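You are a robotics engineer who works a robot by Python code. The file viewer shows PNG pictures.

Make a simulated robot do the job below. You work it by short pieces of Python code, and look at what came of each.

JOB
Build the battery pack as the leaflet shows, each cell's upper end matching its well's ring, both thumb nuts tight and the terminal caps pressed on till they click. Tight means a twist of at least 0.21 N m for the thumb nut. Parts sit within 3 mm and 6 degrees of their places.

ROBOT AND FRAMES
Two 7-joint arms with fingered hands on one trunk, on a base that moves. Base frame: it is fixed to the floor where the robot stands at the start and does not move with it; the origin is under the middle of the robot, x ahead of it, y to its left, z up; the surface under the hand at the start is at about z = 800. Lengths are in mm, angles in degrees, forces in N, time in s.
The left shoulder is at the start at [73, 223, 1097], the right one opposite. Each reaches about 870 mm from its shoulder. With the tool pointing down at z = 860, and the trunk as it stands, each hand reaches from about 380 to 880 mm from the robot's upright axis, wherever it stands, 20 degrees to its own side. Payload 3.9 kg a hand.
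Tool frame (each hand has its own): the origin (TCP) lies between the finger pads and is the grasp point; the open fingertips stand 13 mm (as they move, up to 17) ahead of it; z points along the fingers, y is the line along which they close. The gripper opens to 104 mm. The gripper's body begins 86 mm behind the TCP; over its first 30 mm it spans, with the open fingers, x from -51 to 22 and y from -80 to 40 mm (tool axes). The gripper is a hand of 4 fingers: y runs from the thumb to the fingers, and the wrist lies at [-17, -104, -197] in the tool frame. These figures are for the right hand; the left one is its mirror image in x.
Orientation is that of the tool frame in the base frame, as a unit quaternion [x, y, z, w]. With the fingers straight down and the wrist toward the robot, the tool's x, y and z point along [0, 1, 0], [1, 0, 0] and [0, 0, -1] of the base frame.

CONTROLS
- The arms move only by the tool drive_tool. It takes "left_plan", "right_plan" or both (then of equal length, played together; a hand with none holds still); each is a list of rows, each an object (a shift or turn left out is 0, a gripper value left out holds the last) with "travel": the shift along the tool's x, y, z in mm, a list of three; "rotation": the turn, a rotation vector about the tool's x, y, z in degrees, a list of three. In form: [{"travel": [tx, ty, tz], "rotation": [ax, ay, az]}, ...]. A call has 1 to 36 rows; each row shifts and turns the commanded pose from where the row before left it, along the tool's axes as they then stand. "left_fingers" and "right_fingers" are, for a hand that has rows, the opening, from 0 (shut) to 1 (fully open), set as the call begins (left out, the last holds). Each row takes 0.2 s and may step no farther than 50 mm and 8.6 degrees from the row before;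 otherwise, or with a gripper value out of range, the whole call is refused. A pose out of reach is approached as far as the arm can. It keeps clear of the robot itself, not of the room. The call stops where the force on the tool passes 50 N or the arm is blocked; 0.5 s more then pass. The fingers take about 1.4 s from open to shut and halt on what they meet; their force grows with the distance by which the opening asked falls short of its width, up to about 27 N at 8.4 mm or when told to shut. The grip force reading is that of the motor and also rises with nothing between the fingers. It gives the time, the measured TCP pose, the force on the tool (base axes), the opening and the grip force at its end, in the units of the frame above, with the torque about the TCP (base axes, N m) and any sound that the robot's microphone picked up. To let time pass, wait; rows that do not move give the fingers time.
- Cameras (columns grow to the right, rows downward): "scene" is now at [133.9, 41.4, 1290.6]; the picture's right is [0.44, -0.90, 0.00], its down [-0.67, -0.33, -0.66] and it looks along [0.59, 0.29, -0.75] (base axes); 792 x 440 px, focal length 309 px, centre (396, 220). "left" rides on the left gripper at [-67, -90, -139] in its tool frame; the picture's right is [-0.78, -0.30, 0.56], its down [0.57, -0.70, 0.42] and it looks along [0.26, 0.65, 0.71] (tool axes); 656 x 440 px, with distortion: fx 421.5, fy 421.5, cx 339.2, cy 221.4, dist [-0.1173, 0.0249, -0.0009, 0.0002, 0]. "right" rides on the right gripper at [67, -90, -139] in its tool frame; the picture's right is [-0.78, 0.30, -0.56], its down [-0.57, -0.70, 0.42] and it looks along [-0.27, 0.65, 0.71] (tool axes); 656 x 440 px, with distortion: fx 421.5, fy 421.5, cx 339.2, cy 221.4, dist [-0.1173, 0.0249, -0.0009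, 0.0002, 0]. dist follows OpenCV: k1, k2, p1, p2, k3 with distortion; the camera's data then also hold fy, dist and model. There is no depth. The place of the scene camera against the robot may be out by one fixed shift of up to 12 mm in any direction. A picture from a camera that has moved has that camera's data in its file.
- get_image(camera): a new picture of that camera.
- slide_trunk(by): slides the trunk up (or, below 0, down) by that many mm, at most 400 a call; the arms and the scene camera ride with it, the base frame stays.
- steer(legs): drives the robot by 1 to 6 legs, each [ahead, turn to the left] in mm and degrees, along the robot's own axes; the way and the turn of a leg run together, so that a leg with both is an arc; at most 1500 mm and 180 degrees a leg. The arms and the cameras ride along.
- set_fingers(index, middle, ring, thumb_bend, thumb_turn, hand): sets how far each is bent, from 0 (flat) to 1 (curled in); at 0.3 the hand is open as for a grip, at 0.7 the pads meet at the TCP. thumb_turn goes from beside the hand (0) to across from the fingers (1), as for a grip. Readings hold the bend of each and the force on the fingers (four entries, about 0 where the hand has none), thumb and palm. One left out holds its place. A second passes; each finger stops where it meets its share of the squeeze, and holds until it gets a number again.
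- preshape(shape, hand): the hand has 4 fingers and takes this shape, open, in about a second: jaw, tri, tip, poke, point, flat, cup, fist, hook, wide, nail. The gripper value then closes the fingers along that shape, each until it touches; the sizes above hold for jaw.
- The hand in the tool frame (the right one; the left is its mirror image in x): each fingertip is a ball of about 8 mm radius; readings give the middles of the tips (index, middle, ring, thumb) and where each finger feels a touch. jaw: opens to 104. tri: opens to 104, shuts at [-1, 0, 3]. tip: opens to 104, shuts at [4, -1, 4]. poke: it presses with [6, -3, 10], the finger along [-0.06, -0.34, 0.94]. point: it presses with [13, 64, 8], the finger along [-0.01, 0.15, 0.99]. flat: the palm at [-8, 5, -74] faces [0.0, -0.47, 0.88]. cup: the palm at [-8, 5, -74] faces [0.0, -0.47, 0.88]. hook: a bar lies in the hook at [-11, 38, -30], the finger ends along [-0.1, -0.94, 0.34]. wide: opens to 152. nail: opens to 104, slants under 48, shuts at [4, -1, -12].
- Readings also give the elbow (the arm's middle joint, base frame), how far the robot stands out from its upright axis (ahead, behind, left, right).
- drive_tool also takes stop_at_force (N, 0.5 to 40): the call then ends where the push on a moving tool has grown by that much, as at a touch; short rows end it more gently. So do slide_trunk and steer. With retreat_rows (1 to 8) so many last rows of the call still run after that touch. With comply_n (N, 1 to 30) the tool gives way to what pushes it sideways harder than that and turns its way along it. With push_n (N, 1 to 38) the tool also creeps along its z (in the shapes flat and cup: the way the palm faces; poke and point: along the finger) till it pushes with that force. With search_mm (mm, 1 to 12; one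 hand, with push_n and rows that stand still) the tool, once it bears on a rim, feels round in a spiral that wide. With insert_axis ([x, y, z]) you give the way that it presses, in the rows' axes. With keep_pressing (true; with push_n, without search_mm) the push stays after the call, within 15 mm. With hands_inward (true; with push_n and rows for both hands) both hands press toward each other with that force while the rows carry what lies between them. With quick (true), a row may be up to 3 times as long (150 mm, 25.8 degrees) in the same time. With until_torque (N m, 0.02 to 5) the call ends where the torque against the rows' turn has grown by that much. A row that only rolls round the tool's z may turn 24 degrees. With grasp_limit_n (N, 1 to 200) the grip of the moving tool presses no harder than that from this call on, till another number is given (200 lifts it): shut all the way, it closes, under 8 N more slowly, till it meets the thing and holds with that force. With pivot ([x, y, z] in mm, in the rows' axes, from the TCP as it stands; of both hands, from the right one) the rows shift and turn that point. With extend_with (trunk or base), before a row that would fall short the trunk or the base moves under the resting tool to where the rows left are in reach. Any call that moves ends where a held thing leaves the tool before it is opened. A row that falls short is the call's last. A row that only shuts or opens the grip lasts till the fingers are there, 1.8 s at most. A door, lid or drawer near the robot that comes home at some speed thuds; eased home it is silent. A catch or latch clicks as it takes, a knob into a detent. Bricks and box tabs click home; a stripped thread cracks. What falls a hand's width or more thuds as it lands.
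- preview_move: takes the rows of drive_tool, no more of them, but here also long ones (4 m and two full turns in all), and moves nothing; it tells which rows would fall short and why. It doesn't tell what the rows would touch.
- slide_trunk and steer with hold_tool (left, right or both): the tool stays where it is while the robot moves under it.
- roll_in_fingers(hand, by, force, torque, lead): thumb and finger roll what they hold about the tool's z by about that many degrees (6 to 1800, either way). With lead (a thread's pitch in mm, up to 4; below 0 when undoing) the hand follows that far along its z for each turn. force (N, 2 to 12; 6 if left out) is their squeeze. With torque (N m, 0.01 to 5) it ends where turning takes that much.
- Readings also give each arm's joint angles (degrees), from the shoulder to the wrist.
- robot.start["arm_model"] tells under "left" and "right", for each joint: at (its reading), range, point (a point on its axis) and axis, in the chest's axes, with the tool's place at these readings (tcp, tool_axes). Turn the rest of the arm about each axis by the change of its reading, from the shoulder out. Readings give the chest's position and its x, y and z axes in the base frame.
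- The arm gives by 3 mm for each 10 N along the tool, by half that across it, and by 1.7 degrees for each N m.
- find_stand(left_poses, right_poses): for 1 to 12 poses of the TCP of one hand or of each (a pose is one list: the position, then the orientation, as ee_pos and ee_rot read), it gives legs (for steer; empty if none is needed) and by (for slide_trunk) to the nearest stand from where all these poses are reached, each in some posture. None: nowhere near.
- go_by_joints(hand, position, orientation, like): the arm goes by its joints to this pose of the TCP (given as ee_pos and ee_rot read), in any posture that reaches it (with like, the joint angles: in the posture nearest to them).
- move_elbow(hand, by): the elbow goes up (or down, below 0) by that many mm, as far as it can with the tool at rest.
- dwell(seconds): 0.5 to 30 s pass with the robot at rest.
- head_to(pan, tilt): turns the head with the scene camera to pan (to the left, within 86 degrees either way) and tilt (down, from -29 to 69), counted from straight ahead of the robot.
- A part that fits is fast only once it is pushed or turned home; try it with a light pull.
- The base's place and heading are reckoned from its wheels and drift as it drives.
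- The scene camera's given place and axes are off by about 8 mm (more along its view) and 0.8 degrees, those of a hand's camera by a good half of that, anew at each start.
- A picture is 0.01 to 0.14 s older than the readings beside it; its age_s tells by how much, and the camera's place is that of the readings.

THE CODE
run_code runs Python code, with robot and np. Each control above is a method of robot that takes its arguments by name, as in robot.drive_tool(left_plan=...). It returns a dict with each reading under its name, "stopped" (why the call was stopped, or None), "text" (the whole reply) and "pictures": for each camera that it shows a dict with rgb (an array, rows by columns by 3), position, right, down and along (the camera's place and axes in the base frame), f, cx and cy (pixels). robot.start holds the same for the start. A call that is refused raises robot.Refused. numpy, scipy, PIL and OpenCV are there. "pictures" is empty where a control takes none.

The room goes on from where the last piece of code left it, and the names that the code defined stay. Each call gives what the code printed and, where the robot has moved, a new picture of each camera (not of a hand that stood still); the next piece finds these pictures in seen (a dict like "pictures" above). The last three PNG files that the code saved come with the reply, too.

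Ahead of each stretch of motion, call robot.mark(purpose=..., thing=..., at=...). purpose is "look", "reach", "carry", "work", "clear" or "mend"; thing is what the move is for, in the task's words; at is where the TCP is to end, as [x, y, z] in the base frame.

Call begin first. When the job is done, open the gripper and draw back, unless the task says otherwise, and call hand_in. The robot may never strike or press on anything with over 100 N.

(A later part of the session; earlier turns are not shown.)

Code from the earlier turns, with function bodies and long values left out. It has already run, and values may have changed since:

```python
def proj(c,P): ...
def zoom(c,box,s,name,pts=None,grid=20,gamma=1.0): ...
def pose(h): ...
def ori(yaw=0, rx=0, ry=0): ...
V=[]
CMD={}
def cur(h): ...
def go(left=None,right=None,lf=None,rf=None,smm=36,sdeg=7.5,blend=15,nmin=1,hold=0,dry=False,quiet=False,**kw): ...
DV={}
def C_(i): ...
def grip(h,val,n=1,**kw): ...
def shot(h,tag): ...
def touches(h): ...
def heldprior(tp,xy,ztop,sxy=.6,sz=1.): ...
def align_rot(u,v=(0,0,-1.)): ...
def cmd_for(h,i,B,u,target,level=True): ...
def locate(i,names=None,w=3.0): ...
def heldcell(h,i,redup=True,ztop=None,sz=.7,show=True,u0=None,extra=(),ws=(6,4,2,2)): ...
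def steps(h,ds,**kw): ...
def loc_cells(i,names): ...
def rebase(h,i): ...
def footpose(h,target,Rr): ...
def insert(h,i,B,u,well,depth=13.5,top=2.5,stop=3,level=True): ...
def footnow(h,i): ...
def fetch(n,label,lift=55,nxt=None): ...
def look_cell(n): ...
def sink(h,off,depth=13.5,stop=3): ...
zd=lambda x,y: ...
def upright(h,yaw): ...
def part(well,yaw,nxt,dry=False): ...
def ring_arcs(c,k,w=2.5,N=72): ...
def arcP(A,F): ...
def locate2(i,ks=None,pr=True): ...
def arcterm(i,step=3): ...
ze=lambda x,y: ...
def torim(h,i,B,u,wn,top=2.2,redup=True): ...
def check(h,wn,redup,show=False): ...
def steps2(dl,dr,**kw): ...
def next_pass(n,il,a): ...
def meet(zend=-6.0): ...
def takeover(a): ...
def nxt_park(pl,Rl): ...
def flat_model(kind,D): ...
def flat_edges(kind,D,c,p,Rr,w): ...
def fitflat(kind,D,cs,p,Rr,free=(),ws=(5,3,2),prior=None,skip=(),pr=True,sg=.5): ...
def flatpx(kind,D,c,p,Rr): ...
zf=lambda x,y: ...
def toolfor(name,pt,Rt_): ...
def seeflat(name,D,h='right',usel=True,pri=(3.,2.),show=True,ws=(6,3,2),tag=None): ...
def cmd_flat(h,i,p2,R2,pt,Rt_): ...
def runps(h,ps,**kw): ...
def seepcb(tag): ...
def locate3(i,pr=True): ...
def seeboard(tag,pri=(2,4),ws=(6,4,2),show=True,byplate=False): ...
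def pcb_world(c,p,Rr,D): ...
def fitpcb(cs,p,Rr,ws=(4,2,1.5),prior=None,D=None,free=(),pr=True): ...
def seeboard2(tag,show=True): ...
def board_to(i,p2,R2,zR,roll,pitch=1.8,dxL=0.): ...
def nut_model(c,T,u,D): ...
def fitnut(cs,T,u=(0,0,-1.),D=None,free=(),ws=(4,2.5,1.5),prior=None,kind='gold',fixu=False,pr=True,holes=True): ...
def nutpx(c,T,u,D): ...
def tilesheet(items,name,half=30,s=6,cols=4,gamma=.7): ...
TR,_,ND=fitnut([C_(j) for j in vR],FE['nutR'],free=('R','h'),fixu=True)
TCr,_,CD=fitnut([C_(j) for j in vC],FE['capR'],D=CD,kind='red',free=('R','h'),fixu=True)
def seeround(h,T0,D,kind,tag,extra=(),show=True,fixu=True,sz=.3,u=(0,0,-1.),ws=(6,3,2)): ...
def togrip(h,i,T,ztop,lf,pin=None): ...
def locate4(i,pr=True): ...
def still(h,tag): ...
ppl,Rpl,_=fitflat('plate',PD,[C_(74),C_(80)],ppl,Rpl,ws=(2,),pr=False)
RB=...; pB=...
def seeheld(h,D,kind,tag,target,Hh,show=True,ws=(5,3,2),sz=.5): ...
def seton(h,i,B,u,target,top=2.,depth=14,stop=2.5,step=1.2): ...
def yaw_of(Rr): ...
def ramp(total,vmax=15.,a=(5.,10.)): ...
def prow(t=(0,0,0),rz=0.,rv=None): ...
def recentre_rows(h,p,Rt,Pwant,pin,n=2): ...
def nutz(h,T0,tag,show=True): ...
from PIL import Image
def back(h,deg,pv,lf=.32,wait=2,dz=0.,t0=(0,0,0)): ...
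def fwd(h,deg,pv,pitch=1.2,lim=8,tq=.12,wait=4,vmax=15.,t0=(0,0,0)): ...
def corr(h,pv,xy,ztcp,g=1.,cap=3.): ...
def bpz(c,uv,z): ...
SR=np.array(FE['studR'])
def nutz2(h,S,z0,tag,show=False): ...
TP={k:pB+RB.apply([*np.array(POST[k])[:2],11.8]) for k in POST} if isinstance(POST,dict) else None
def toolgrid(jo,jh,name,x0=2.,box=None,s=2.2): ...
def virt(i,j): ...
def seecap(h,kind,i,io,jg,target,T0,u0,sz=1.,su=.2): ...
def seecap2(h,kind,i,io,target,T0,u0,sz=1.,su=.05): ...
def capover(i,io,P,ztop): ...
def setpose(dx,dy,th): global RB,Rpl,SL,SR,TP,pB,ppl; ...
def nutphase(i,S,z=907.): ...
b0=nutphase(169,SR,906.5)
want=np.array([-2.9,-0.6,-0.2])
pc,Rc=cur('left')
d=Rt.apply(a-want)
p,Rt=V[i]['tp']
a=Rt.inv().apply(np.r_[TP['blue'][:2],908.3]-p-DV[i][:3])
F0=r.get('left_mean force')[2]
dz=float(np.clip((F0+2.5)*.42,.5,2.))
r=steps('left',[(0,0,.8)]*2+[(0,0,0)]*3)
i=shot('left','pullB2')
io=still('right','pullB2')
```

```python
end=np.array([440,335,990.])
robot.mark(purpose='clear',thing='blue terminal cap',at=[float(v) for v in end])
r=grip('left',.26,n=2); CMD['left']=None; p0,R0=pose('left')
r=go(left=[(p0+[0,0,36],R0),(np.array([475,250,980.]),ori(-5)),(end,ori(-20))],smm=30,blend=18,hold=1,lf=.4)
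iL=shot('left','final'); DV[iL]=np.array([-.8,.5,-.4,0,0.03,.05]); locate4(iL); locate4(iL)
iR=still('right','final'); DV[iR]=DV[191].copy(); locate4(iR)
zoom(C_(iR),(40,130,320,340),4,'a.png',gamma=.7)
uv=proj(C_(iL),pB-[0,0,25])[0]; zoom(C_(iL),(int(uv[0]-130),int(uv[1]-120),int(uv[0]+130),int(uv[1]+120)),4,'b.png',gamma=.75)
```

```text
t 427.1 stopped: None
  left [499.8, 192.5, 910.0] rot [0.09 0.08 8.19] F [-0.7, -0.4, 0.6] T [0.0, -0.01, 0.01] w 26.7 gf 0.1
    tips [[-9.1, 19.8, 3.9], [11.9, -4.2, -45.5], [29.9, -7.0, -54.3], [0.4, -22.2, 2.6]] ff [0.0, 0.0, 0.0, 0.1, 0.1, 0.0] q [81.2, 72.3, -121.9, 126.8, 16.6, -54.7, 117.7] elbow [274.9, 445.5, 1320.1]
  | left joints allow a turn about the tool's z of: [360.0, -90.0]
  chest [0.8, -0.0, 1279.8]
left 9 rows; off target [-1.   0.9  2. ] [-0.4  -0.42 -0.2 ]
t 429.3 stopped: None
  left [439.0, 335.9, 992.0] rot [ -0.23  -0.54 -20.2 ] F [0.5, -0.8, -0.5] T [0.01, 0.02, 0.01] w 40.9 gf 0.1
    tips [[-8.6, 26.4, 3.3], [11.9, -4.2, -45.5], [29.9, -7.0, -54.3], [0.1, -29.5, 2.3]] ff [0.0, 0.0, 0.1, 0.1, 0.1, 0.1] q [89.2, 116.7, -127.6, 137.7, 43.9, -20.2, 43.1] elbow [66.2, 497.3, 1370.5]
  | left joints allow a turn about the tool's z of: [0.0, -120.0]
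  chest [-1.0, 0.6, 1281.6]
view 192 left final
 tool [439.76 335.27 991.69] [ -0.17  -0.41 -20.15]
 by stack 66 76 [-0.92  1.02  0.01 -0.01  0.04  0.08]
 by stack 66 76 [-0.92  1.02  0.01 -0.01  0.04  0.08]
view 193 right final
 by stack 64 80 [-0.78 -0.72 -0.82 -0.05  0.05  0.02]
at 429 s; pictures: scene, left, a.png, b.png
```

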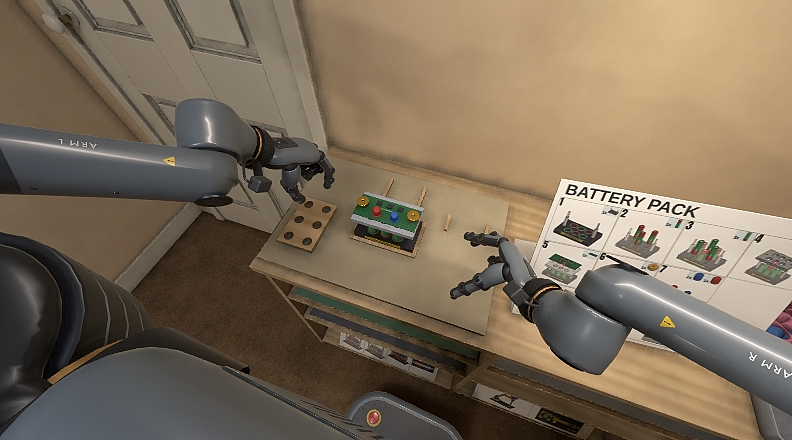

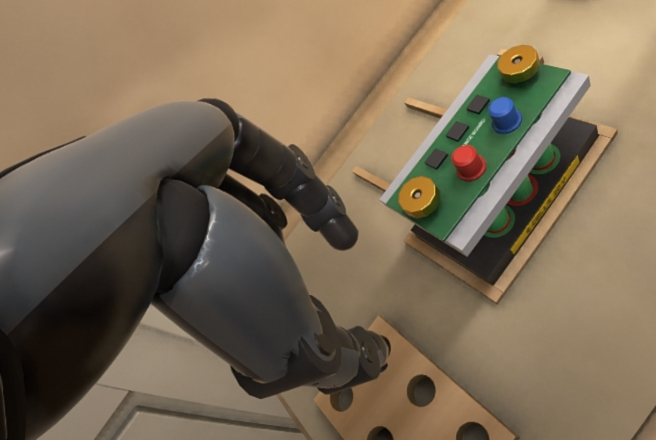

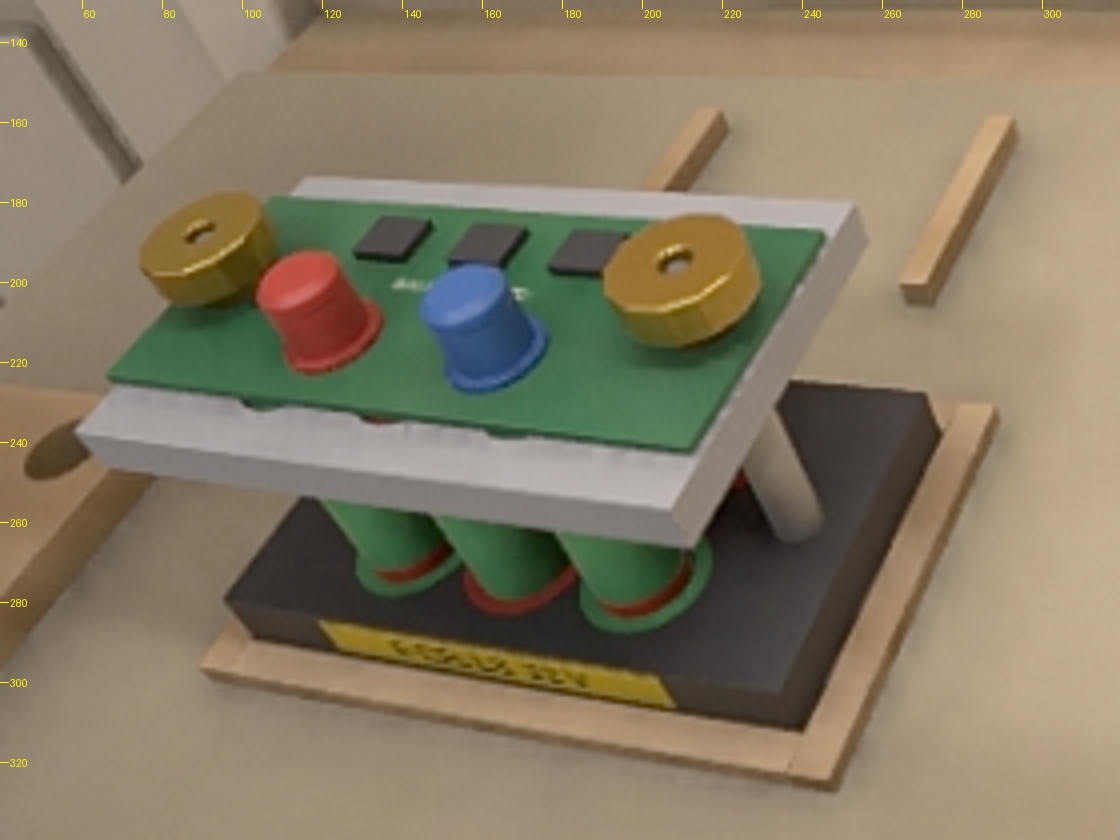

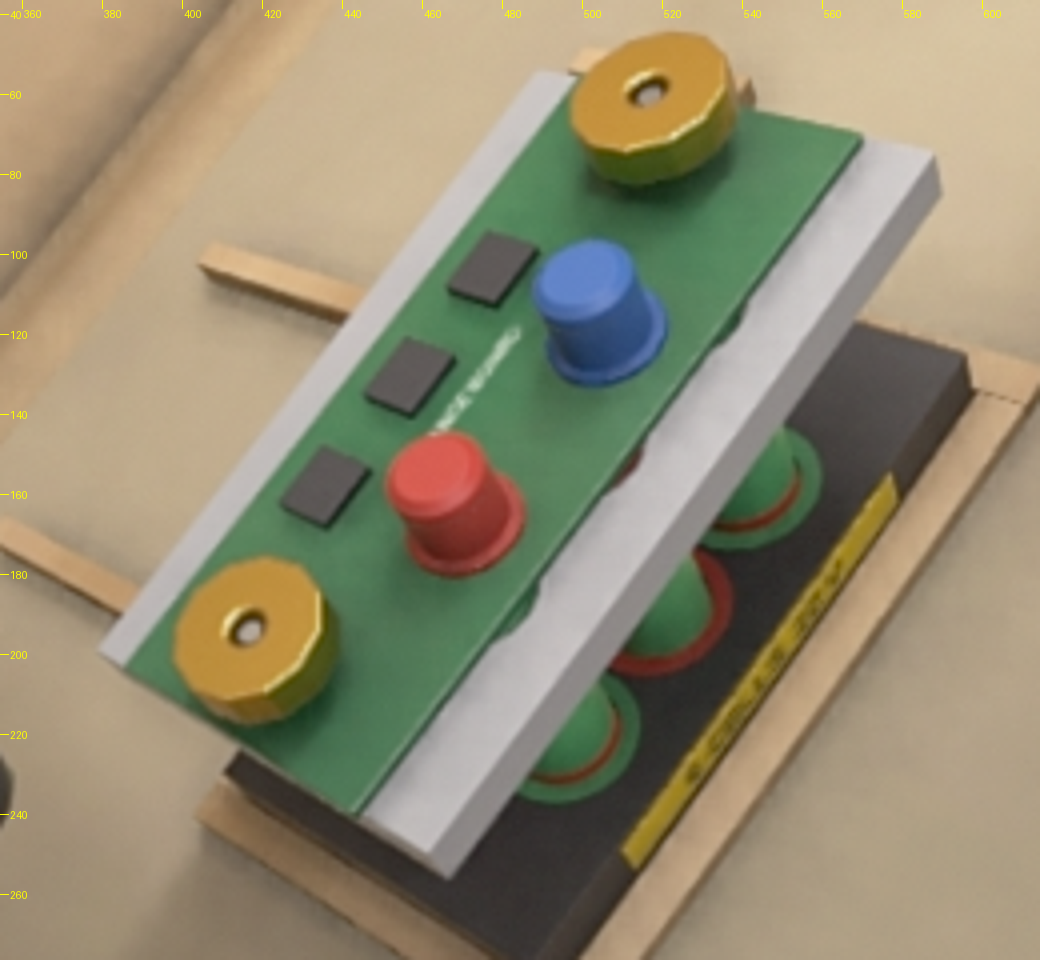

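```python
setpose(0,0,0)
for j in (126,127): locate4(j,pr=False)
tl=[nutphase(126,SL,906.5),nutphase(127,SL,906.5)]
setpose(1.0,11.6,-.6)
Image.fromarray(np.vstack([np.hstack(tl+[nutphase(iL,SL,906.5)]),np.hstack([b0,nutphase(184,SR,906.5),nutphase(iL,SR,906.5)])])).save('c.png')
cs=[C_(iL),C_(iR)]; res={}
for nm,S in(('L',SL),('R',SR)):
    T0=np.r_[S[:2],907.]; res[nm],_,_=fitnut(cs,T0,D=ND,fixu=True,ws=(5,3,2),prior=lambda T,u:np.r_[(T-T0)/[3,3,2]],pr=False)
mid=(res['L']+res['R'])/2; d=res['L']-res['R']; yawS=np.degrees(np.arctan2(-d[0],d[1]))
print('nuts',res,'axis yaw',yawS)
print('board - posts',(pB-mid)[:2],RB.as_euler('xyz',degrees=True)[2]-yawS,'| plate - posts',(ppl-mid)[:2],Rpl.as_euler('xyz',degrees=True)[2]-yawS)
for k in('red','blue'):
    T0=np.r_[TP[k][:2],908.3]; T,u,_=fitnut(cs,T0,D=CD,kind=k,fixu=True,ws=(3,2,1.5),prior=lambda T,u:np.r_[(T-T0)/[.3,.3,2]],pr=False); print(k,T-T0)
for c,nm in((cs[0],'a.png'),(cs[1],'b.png')):
    pts=np.vstack([nutpx(c,np.r_[TP[k][:2],908.3],np.array([0,0,-1.]),CD)[::2] for k in TP]); lo=pts.min(0)-14; hi=pts.max(0)+14
    zoom(c,(*lo,*hi),9,nm,pts=pts,gamma=.75)
```

```text
nuts {'L': array([507.97, 268.67, 907.51]), 'R': array([513.31, 149.2 , 907.75])} axis yaw 2.5628145555302098
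board - posts [0.31 0.78] -0.14235892393338423 | plate - posts [-1.16  0.41] -0.020441481687308638
red [-0.48  0.49  1.56]
blue [-0.17  0.05  1.37]
at 429 s; pictures: c.png, a.png, b.png
```

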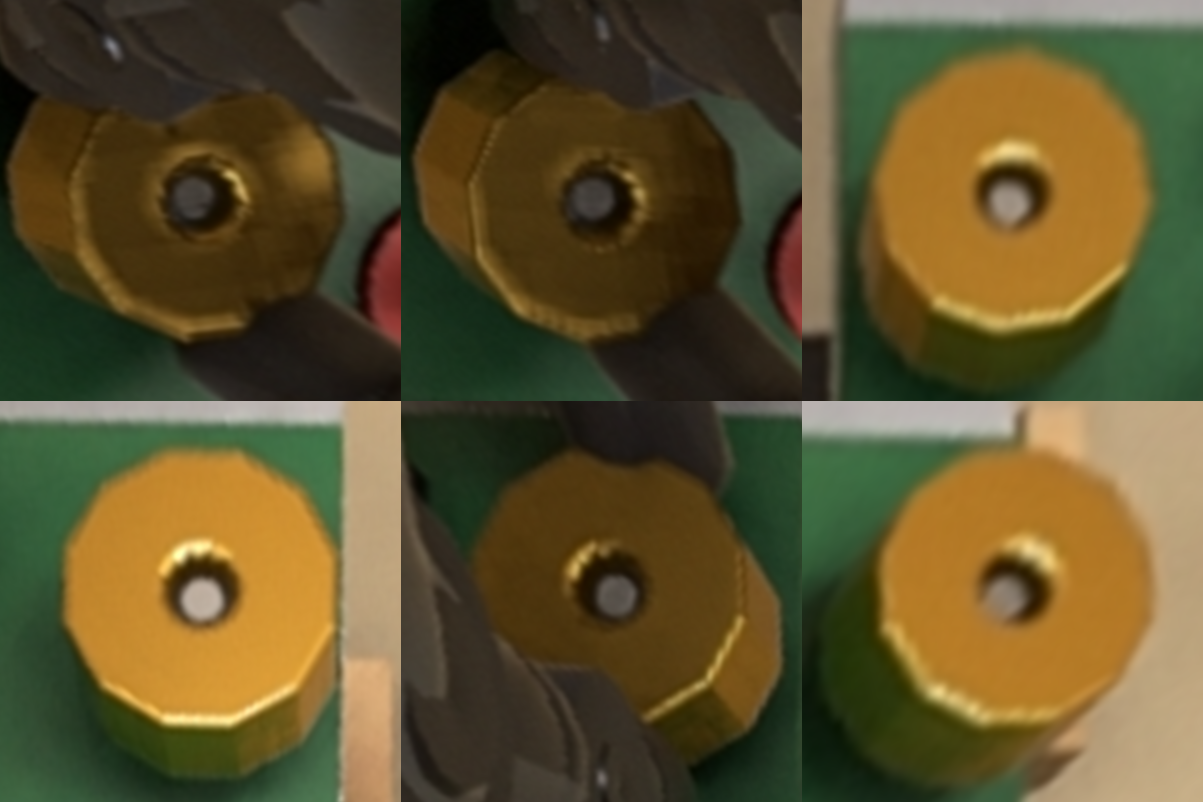

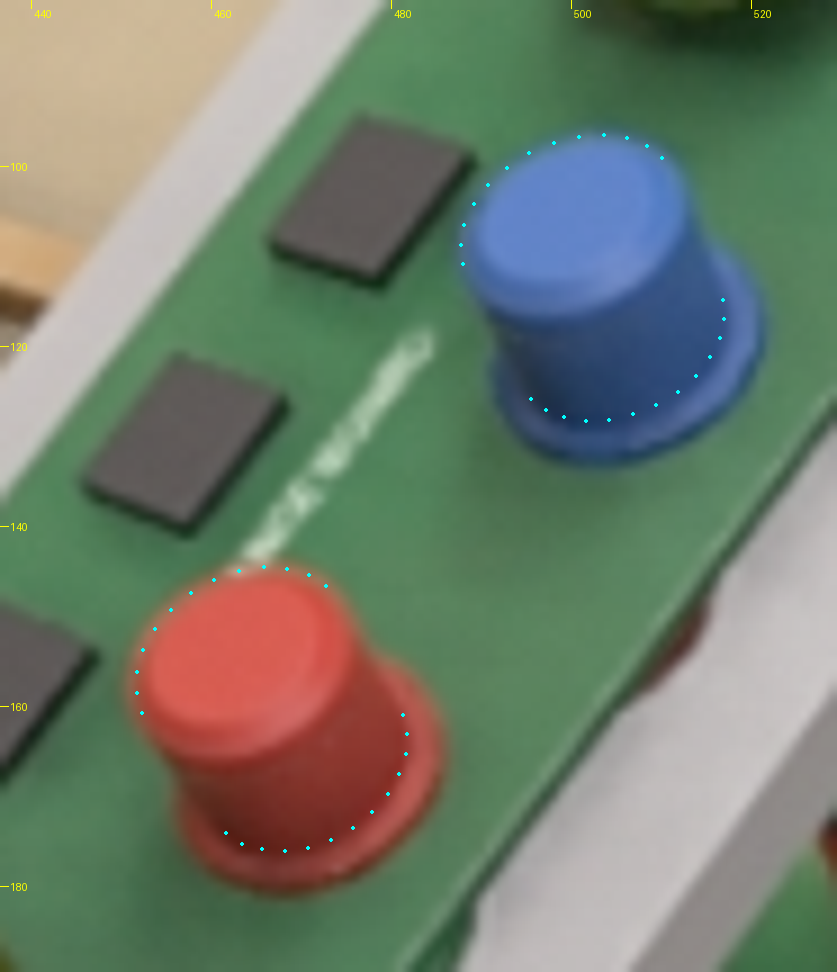

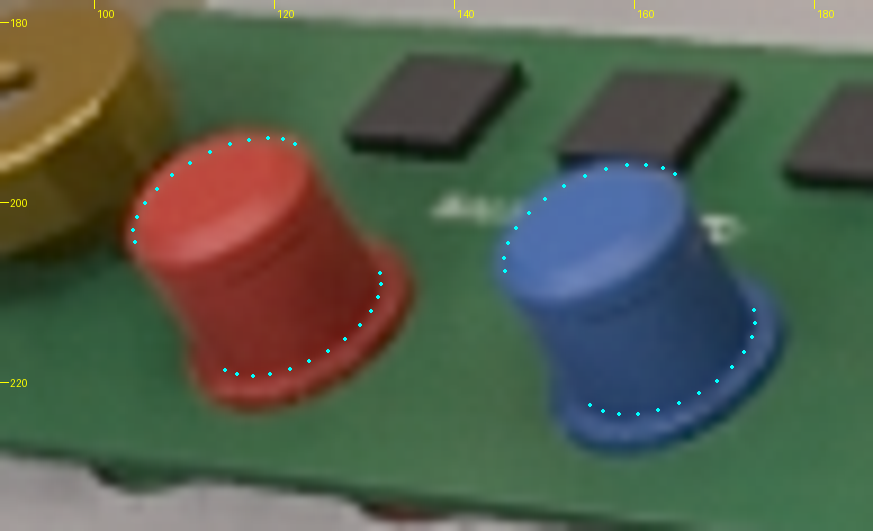

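Request:
hand_in()

```text
Handed in.
```

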